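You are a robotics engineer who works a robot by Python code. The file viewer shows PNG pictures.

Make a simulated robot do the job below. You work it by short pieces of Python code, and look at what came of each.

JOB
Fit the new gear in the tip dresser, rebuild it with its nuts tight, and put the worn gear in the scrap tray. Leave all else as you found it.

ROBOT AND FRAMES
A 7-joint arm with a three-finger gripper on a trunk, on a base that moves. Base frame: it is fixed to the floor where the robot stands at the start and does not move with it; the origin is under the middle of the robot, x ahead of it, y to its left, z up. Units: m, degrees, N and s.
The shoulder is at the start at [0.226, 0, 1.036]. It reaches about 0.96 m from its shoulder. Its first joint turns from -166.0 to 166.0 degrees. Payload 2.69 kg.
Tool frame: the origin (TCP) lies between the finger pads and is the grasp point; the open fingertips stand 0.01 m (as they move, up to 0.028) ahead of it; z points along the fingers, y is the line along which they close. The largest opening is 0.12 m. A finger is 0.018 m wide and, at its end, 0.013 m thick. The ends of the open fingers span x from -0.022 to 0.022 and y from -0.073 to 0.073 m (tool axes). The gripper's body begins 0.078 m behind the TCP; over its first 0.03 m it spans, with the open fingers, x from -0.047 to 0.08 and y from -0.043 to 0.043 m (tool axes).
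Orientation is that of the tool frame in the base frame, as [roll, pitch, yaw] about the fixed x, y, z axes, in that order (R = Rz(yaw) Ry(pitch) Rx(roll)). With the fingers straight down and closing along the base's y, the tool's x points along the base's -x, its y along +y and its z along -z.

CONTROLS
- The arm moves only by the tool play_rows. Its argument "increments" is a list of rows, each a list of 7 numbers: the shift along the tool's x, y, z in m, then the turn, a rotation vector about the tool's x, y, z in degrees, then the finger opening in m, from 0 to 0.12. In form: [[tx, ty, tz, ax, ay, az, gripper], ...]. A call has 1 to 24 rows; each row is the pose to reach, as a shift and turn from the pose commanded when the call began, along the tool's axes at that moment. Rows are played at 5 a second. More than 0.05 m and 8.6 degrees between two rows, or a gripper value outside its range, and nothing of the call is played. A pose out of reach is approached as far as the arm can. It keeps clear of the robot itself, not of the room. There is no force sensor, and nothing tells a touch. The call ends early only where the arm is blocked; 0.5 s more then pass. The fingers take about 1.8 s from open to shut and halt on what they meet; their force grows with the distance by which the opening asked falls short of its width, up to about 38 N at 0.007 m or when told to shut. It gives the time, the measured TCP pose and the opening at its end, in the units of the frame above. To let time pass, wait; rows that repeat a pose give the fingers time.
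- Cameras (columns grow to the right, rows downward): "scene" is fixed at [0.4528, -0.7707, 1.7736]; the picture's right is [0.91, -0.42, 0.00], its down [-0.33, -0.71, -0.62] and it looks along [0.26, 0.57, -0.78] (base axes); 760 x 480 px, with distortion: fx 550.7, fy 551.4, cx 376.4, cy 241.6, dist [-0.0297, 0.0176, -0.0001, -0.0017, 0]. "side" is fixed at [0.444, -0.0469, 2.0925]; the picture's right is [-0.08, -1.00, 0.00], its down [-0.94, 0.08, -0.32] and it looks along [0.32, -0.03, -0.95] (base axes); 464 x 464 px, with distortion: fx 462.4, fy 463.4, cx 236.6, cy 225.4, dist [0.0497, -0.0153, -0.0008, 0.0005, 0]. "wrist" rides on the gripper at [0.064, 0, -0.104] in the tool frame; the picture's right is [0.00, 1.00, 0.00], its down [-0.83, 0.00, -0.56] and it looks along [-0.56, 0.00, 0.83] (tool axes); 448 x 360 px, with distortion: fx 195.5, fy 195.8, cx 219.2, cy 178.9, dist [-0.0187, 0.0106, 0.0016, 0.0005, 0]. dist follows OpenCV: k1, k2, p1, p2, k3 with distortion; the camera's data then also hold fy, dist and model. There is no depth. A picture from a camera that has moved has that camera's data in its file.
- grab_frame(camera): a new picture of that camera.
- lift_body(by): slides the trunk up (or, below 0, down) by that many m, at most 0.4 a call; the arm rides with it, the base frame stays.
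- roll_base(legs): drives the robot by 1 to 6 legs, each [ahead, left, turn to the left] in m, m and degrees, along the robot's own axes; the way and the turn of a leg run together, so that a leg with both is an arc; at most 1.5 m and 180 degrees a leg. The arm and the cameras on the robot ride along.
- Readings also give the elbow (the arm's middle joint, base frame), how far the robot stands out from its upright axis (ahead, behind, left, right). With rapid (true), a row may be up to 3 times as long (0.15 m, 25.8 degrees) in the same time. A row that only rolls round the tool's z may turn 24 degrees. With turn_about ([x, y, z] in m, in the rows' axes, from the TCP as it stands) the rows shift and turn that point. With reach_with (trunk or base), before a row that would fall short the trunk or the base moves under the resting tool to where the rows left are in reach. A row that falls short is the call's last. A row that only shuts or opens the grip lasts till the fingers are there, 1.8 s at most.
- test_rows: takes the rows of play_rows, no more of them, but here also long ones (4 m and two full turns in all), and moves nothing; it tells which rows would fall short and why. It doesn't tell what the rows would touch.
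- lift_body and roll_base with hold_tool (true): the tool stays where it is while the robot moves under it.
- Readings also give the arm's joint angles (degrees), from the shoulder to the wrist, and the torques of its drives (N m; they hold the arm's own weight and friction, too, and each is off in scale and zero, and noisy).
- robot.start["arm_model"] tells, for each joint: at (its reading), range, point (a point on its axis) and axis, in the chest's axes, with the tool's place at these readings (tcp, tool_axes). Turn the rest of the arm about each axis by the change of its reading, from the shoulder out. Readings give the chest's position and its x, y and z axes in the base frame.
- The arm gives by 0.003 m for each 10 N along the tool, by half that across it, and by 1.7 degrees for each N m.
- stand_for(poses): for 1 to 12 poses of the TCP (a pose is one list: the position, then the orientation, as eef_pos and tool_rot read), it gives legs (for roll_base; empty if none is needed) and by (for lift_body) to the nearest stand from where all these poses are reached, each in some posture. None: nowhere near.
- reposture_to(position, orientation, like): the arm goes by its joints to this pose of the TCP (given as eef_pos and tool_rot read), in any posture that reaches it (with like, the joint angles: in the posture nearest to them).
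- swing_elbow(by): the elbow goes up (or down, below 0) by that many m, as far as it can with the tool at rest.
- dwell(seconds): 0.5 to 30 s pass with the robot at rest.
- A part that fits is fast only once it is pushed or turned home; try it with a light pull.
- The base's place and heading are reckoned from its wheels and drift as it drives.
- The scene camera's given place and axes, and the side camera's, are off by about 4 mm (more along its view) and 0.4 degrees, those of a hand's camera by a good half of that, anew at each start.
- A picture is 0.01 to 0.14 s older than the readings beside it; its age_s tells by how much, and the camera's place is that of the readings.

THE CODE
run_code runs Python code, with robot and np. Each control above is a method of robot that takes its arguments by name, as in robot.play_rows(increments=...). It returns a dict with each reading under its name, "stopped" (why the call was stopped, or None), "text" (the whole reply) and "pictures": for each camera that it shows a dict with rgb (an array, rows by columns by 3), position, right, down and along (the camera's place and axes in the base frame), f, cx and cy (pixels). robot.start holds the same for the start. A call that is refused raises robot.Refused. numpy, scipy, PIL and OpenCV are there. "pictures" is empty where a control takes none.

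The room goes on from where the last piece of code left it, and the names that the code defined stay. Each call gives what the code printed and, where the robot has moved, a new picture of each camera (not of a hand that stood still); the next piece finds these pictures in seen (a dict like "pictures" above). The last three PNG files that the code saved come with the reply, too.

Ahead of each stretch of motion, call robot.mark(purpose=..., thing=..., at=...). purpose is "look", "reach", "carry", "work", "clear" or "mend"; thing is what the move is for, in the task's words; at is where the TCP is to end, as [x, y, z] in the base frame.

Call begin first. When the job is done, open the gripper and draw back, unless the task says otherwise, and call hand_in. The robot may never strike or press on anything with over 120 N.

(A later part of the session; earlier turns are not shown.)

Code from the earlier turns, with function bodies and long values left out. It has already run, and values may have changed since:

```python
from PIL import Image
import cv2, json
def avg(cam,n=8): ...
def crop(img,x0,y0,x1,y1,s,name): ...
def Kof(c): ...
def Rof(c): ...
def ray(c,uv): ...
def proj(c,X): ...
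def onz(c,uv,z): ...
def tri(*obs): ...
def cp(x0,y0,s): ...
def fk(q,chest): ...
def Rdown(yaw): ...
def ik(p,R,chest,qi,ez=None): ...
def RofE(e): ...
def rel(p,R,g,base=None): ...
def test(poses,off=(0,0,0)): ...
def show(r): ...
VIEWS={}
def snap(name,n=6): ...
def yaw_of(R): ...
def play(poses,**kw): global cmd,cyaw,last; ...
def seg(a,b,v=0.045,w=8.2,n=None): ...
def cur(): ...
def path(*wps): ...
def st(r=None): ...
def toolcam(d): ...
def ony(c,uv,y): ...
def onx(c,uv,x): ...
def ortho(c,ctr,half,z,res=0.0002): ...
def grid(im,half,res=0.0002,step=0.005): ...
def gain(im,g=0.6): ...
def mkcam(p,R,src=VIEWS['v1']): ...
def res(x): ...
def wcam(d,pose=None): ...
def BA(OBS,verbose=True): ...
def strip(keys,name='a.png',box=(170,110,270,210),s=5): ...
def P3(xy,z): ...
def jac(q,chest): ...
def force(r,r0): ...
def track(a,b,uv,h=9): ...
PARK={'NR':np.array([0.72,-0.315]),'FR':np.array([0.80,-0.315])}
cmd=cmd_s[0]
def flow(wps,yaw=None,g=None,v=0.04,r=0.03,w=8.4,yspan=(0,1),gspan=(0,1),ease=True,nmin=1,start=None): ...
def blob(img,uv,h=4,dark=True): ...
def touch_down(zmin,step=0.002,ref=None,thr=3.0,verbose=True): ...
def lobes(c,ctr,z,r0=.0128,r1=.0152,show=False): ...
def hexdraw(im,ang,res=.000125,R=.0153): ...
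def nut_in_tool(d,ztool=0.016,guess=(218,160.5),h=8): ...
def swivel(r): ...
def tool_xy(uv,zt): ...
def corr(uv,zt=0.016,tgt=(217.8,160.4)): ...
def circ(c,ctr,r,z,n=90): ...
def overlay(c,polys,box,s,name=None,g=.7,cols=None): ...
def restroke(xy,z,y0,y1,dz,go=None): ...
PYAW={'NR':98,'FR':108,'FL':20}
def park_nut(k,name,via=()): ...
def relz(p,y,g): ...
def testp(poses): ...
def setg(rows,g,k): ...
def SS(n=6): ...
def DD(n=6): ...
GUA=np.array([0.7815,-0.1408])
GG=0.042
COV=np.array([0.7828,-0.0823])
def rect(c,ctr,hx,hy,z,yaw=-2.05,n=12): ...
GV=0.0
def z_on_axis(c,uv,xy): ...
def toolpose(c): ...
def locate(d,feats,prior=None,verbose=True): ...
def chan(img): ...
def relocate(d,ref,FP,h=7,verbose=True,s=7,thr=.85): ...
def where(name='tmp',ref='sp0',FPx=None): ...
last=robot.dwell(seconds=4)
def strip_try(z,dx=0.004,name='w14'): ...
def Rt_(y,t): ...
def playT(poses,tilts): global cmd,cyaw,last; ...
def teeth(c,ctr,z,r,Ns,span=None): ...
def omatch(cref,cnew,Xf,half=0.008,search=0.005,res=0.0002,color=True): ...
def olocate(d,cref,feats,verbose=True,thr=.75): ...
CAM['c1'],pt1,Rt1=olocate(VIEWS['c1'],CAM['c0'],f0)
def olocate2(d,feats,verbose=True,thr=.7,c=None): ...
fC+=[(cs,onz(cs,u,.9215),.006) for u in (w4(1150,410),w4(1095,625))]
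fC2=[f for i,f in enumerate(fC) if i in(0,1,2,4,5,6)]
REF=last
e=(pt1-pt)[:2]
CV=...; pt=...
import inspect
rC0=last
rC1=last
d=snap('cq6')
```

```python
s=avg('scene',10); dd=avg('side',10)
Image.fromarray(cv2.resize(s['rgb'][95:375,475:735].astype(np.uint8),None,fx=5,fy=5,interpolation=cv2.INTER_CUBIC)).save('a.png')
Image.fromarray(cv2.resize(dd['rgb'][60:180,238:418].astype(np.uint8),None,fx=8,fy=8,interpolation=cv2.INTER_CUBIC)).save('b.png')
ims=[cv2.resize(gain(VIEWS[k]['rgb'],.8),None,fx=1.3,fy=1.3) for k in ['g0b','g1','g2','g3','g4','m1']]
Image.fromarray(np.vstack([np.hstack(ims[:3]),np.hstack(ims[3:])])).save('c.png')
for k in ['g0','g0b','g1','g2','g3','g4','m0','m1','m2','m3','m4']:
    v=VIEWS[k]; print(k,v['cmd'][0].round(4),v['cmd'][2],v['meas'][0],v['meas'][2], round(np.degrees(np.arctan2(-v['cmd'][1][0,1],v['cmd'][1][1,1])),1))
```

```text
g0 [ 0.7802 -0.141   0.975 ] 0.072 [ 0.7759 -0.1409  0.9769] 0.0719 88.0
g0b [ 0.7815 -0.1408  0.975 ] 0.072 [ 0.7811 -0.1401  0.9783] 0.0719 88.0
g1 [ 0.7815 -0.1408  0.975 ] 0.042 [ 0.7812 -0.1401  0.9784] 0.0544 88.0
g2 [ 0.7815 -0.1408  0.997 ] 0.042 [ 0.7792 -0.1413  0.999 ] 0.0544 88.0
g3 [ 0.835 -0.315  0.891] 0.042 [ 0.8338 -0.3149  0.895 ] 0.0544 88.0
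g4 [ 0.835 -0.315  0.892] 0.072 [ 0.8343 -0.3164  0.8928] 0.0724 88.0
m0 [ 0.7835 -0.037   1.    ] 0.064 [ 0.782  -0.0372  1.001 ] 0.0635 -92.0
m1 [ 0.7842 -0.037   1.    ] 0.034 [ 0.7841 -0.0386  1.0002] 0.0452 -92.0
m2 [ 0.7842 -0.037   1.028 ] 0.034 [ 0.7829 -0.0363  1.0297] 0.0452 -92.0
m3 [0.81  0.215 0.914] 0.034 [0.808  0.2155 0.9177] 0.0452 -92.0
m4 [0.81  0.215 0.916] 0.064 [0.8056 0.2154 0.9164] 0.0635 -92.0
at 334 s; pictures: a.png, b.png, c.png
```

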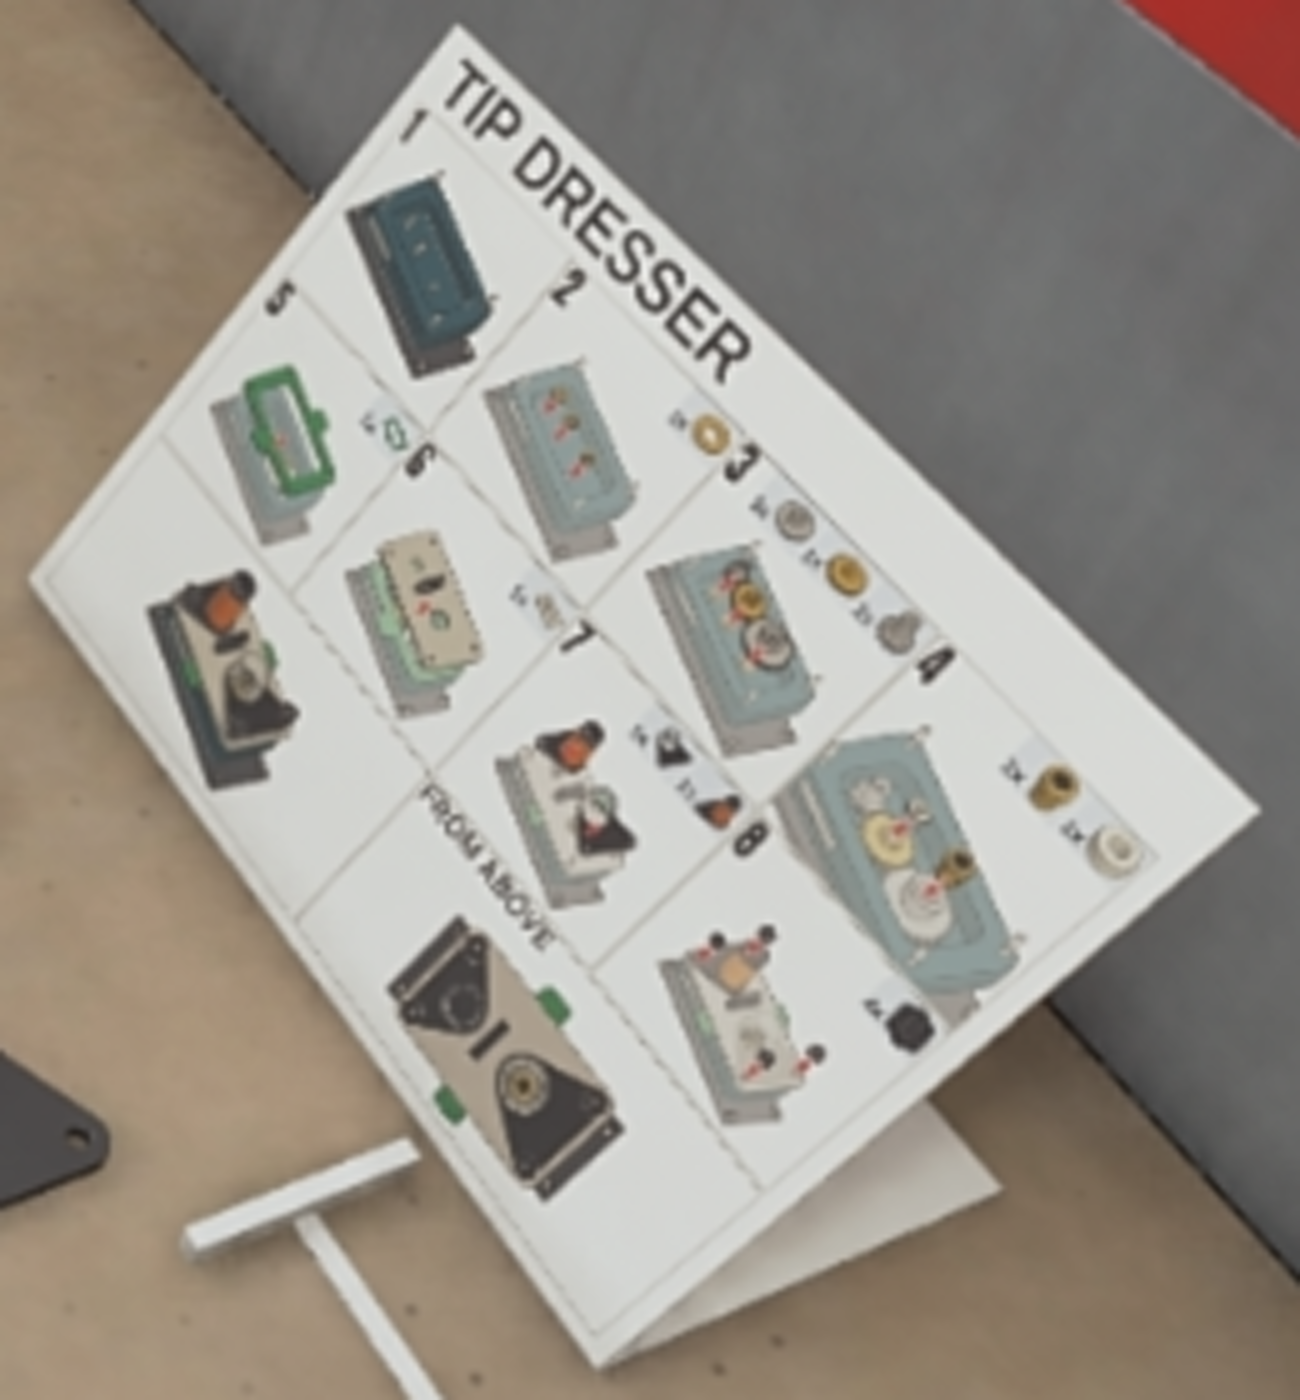

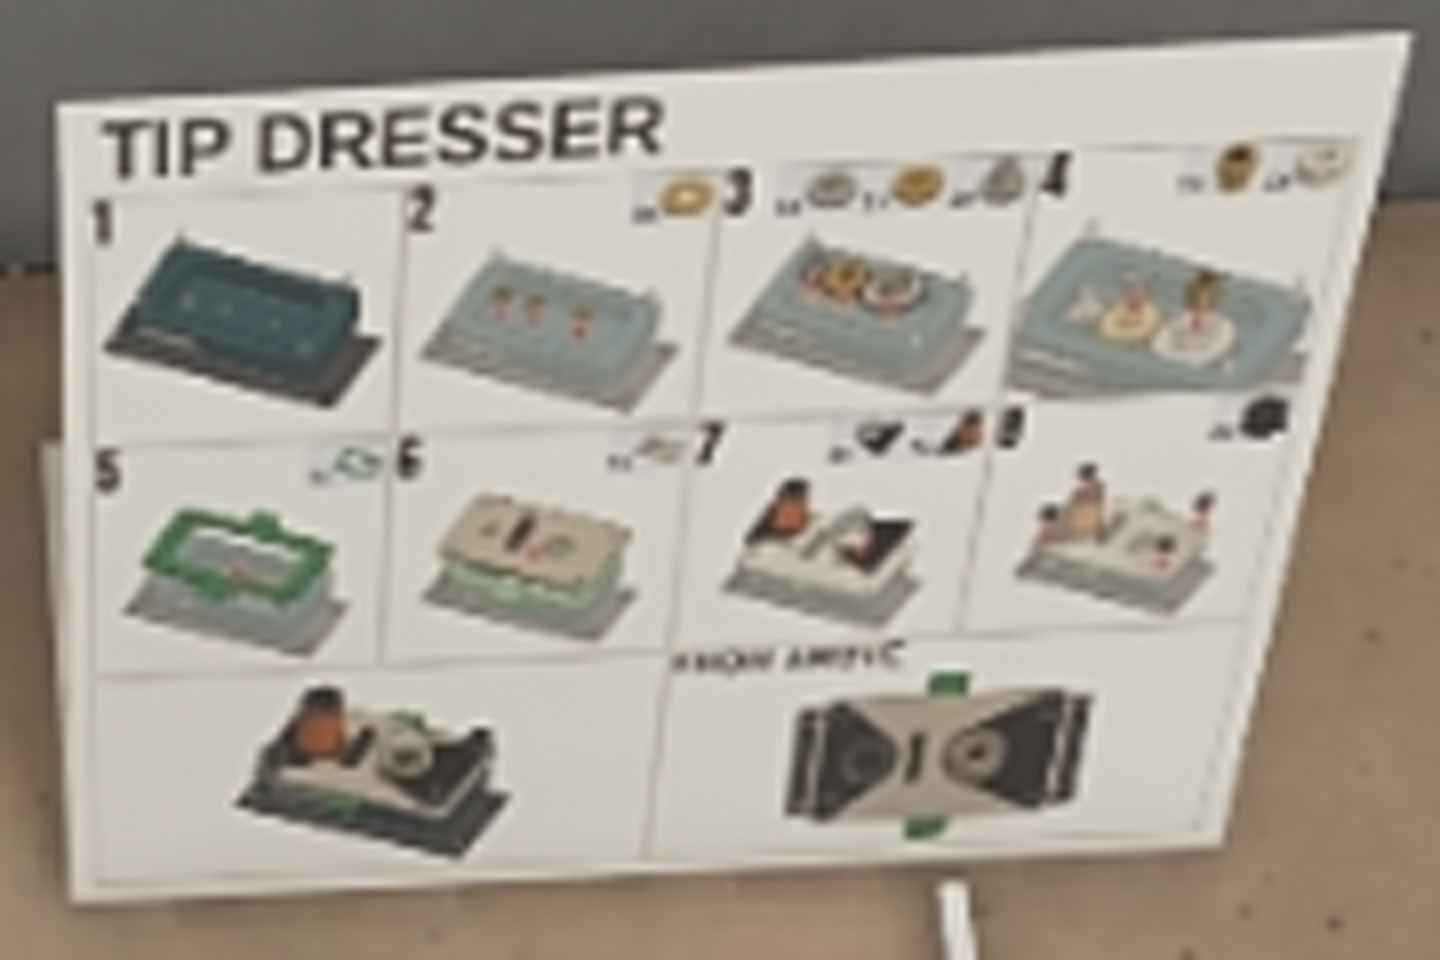

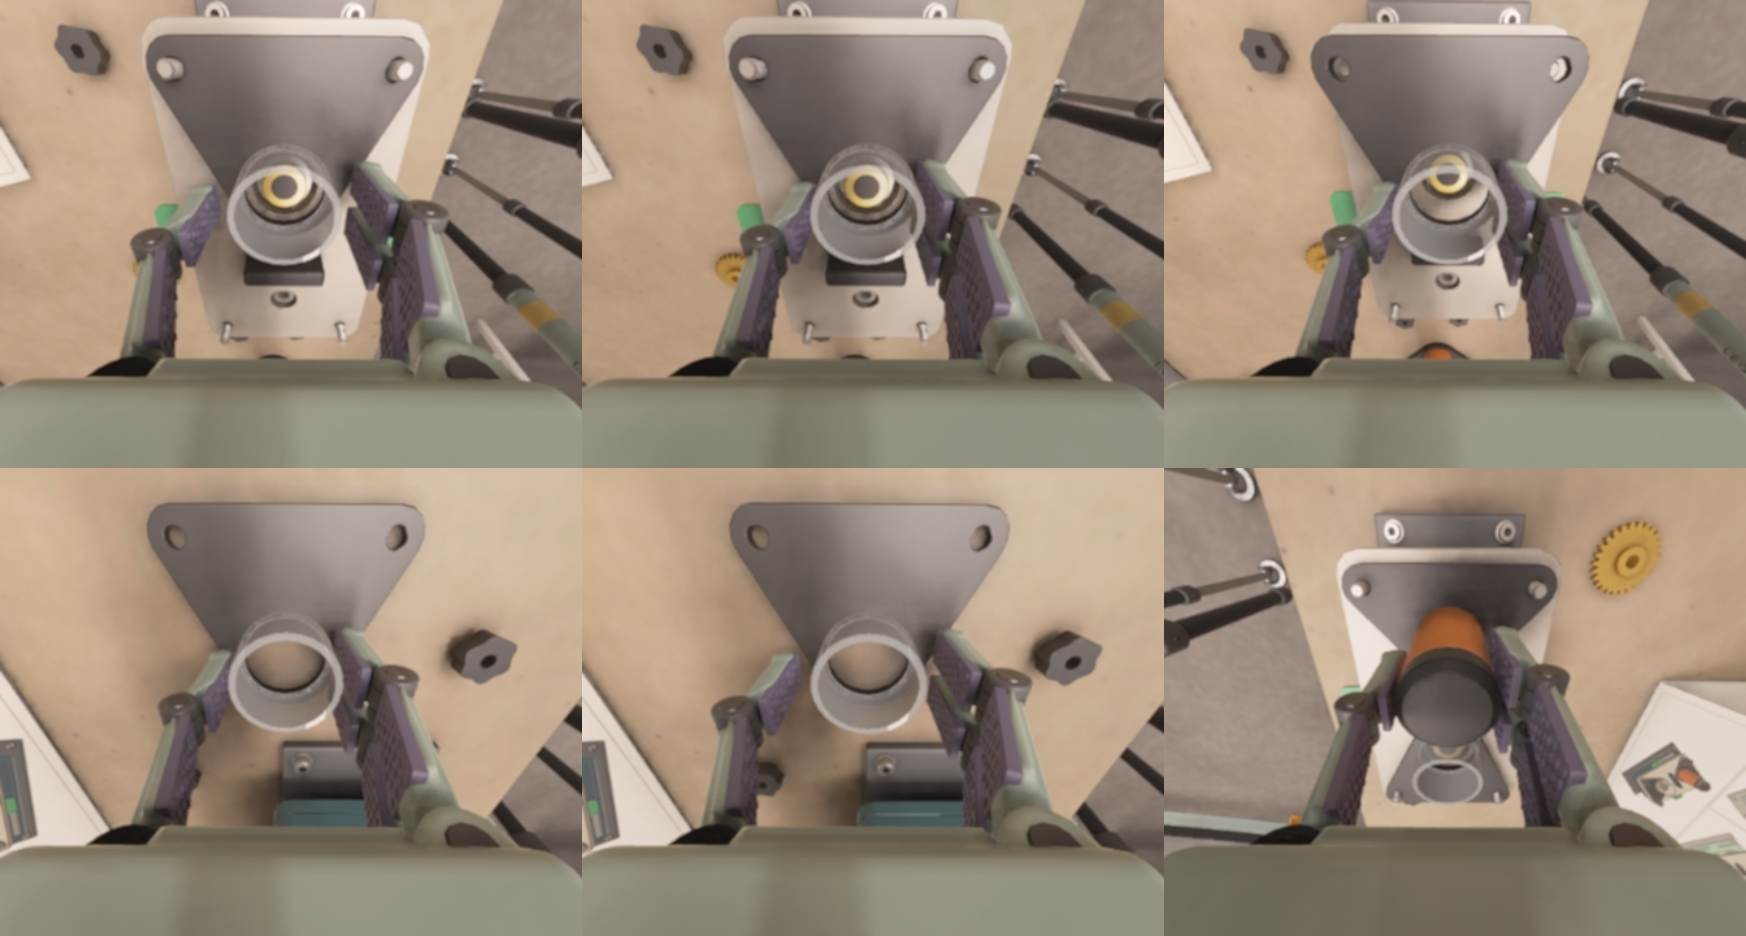

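```python
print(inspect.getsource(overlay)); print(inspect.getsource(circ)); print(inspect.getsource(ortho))
D=DD(); S=SS()
polys=[circ((*PARK['G'],0.890),0.0275),circ((*PARK['M'],0.930),0.023)]+[circ((*PARK[k],0.866),0.015) for k in ['NR','FR','FL','NL']]
overlay(D,polys,(90,170,370,300),6,'a.png')
overlay(S,polys,(290,100,520,360),5,'b.png')
print(PARK,PYAW)
```

```text
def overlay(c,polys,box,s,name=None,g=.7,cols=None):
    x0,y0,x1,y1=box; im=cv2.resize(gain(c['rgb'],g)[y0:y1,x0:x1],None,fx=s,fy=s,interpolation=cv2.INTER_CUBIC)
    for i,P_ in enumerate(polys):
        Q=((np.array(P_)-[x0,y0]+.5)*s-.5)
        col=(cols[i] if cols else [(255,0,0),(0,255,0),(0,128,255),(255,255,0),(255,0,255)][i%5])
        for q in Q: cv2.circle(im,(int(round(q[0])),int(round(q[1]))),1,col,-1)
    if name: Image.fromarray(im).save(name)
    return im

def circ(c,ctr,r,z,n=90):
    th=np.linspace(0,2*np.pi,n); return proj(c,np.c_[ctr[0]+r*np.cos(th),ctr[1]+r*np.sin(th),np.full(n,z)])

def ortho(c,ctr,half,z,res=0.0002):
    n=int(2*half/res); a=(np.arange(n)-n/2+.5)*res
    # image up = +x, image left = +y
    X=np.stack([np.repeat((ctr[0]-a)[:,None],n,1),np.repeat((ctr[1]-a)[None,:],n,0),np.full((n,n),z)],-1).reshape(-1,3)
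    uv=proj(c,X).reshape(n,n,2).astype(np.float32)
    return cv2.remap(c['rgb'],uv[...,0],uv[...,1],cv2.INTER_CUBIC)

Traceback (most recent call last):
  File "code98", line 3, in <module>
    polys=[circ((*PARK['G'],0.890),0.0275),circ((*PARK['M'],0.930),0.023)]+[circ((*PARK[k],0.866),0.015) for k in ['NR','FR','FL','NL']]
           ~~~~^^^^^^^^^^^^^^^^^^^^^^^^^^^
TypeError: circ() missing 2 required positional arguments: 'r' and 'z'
at 334 s; pictures: none, as the robot has not moved
```

```python
def pk(c): return [circ(c,PARK['G'],0.0275,0.890),circ(c,PARK['M'],0.023,0.930)]+[circ(c,PARK[k],0.015,0.866) for k in ['NR','FR','FL','NL']]
overlay(D,pk(D),(90,170,370,300),6,'a.png')
overlay(S,pk(S),(290,100,520,360),5,'b.png')
print(PARK,PYAW)
```

```text
{'NR': array([ 0.72 , -0.315]), 'FR': array([ 0.92 , -0.215]), 'FL': array([0.85, 0.11]), 'NL': array([0.77, 0.11]), 'M': array([0.81 , 0.215]), 'G': array([ 0.835, -0.315]), 'C': array([ 0.745, -0.515]), 'S': array([ 0.94, -0.11])} {'NR': 98, 'FR': 108, 'FL': 20, 'NL': 195}
at 334 s; pictures: a.png, b.png
```

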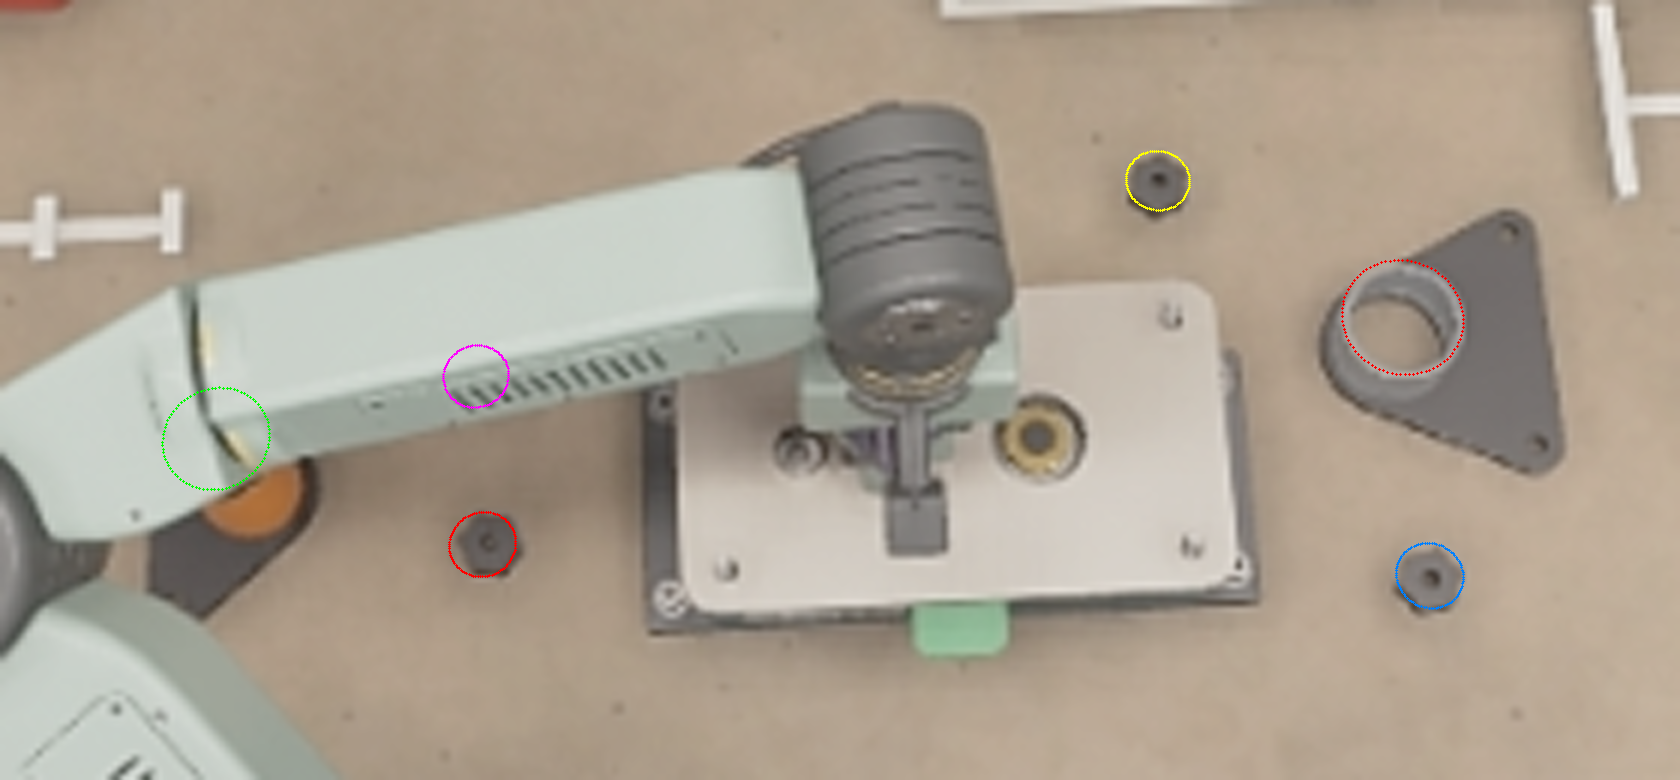

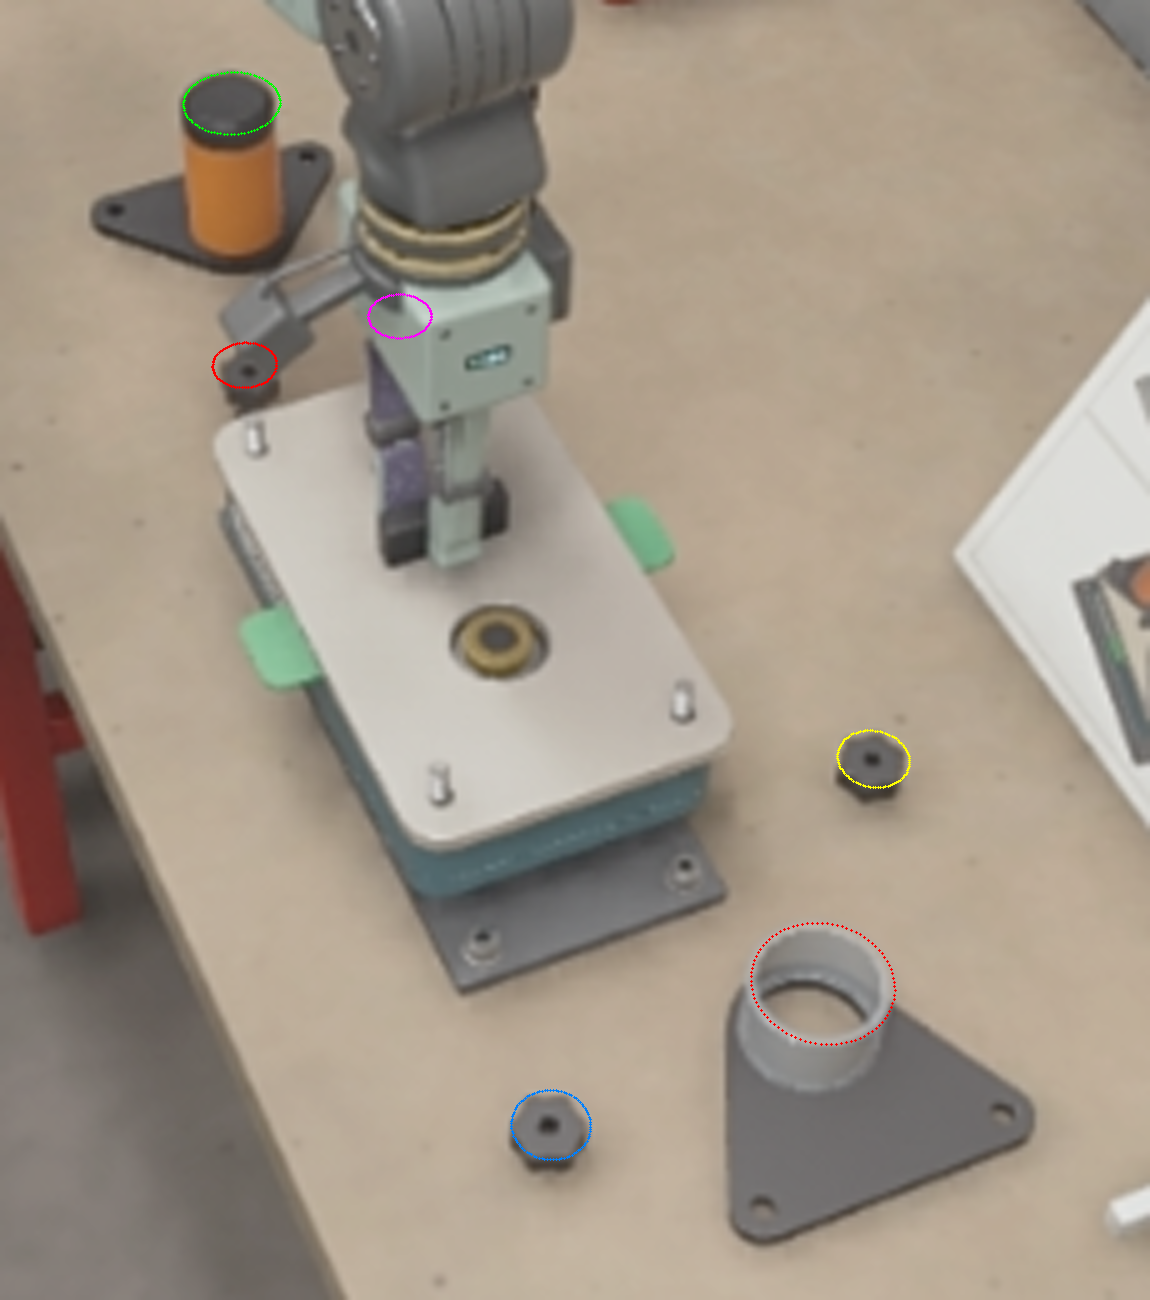

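```python
p0=cmd[0].copy()
robot.mark(purpose="clear",thing="cover",at=[p0[0],p0[1],1.0])
play([(p0+[0,0,0.001],-2,0.032),(p0+[0,0,0.001],-2,0.032)])
G0=np.array([0.8345,-0.3150])
robot.mark(purpose="reach",thing="chip guard",at=[G0[0],G0[1],0.893])
rows=flow([P3(p0[:2],1.005),P3(G0,1.005),P3(G0,0.93)],yaw=88,r=0.035,yspan=(0.2,0.9))
k=next(i for i,r in enumerate(rows) if r[0][2]>0.995)
rows=setg(rows,0.072,k)
rows+=flow([P3(G0,0.893)],start=rows[-1],v=0.015)
print(len(rows)); play(rows); st()
d=snap('gq0')
strip(['g4','gq0'],box=(0,0,448,360),s=2)
```

```text
20
t 339.2 pos [0.8333, -0.3145, 0.8945] err mm [-1.2  0.5  1.5] yaw 88.0 rot err [0.1 0.3 0. ] g 0.0721 q7 1.9 tau [-0.7, 18.22, -10.09, -2.22, 0.02, -0.15, -0.06]
at 339 s; pictures: scene, wrist, side, a.png
```

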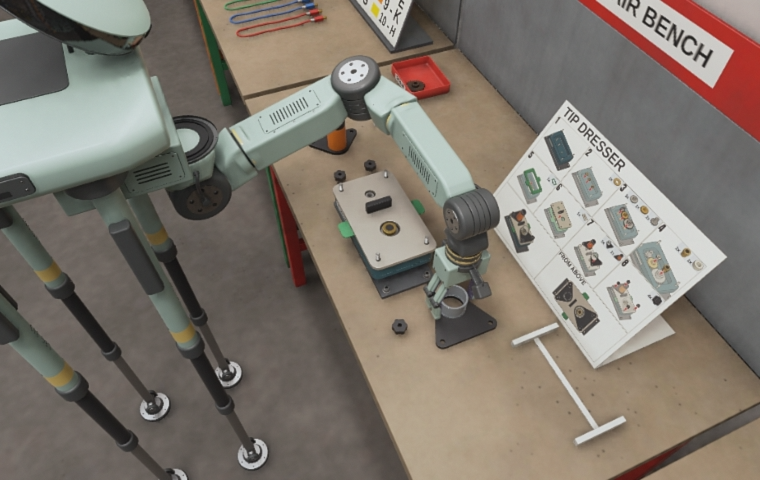

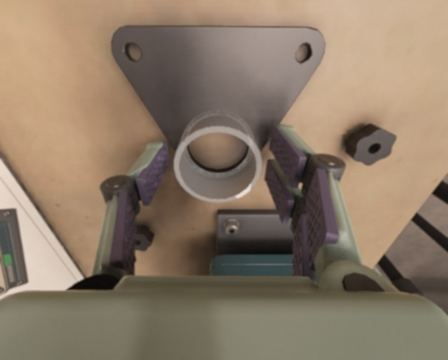

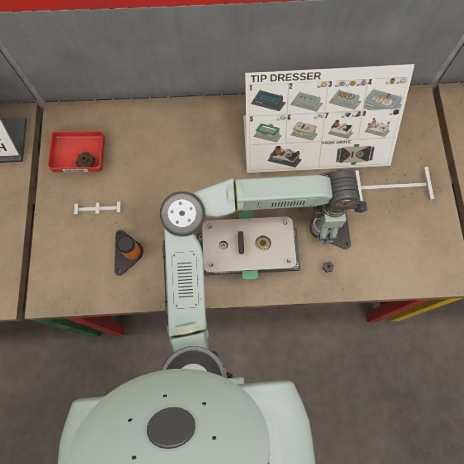

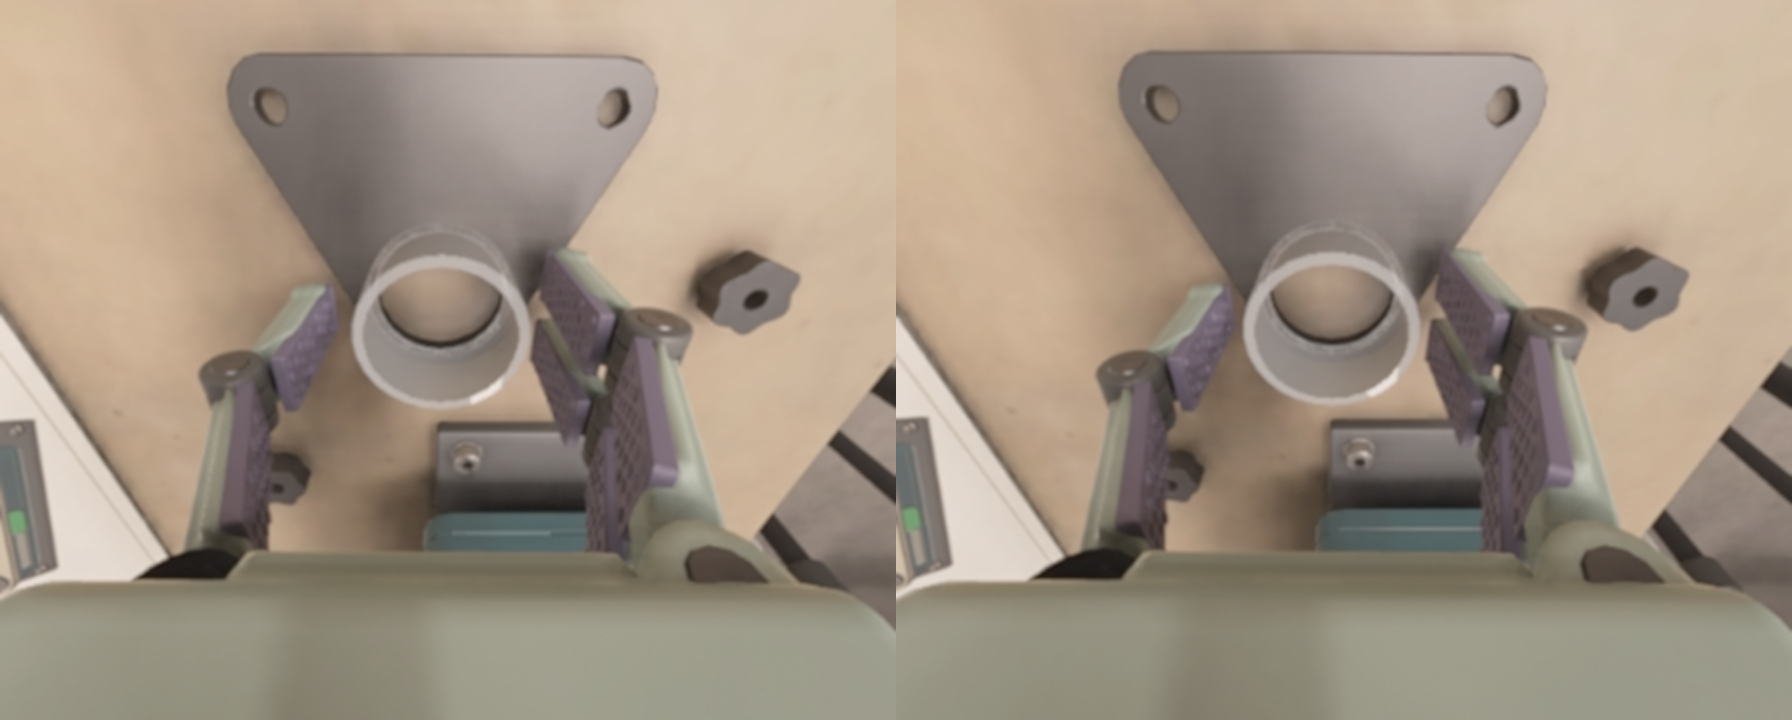

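```python
play([(cmd[0],88,GG),(cmd[0],88,GG)])
print(last['grip_width'])
assert 0.052<last['grip_width']<0.057
robot.mark(purpose="carry",thing="chip guard",at=[GUA[0],GUA[1],0.975])
G1=np.array([0.7820,-0.1404])
rows=flow([P3(G0,1.014),P3(G1,1.014),P3(G1,0.998)],r=[0.04,0.016],v=0.035)
rows+=[(P3(G1,0.996),88,GG)]
play(rows); st()
d=snap('gq1'); print(VIEWS['g2']['meas'][0])
strip(['g2','gq1'],box=(60,0,388,260),s=3)
```

```text
0.0544
t 343.3 pos [0.7803, -0.1395, 0.9965] err mm [-1.7  0.9  0.5] yaw 88 rot err [0.1 0.2 0.1] g 0.0544 q7 2.9 tau [-0.49, 13.9, -9.34, -3.66, -0.05, -0.1, -0.1]
[ 0.7792 -0.1413  0.999 ]
at 343 s; pictures: scene, wrist, side, a.png
```

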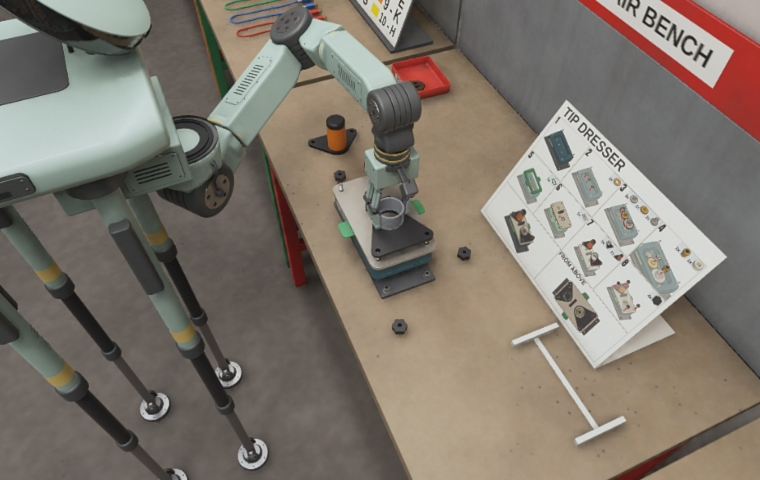

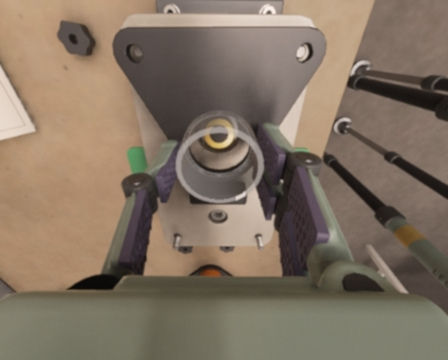

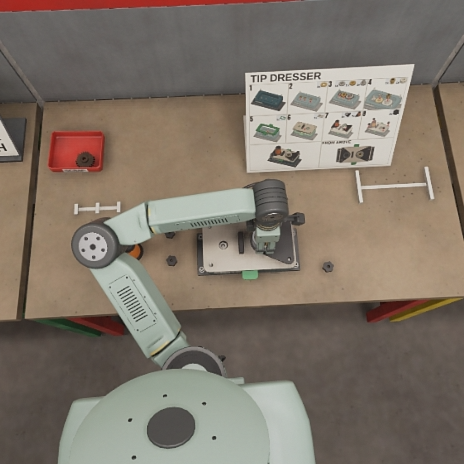

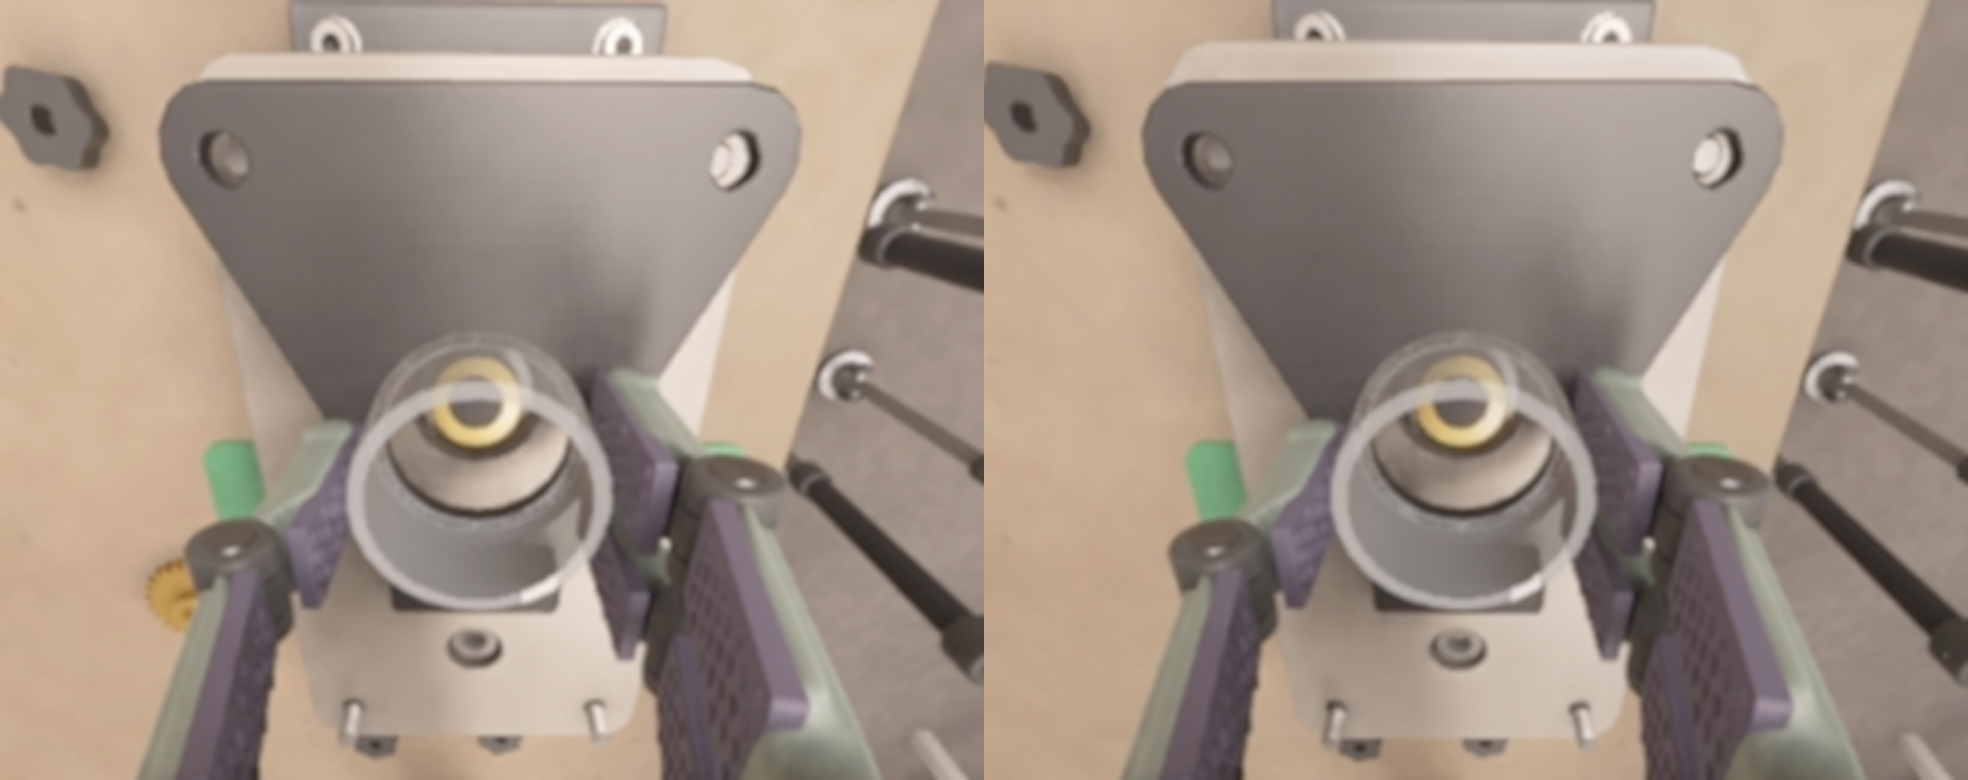

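```python
rG0=last
play(flow([P3(G1,0.986)],v=0.004)); st(); F=force(last,rG0); print(F)
if F[2]>-4 and abs(last['eef_pos'][2]-cmd[0][2])<0.003:
    play(flow([P3(G1,0.9755)],v=0.005)); st(); print(force(last,rG0))
d=snap('gq2')
strip(['g1','gq2'],box=(60,0,388,260),s=3)
```

```text
t 344.4 pos [0.7823, -0.142, 0.9872] err mm [ 0.3 -1.6  1.2] yaw 88.0 rot err [0.1 0.3 0. ] g 0.0544 q7 2.8 tau [-0.35, 13.93, -8.99, -3.94, 0.03, -0.17, -0.14]
[ 0.6 -0.3 -0.5]
t 345.3 pos [0.7821, -0.1409, 0.9779] err mm [ 0.1 -0.5  2.4] yaw 88.0 rot err [0.1 0.2 0. ] g 0.0544 q7 2.6 tau [0.08, 13.87, -8.9, -3.99, -0.17, -0.12, -0.07]
[-0.1 -0.3 -0.2]
at 345 s; pictures: scene, wrist, side, a.png
```

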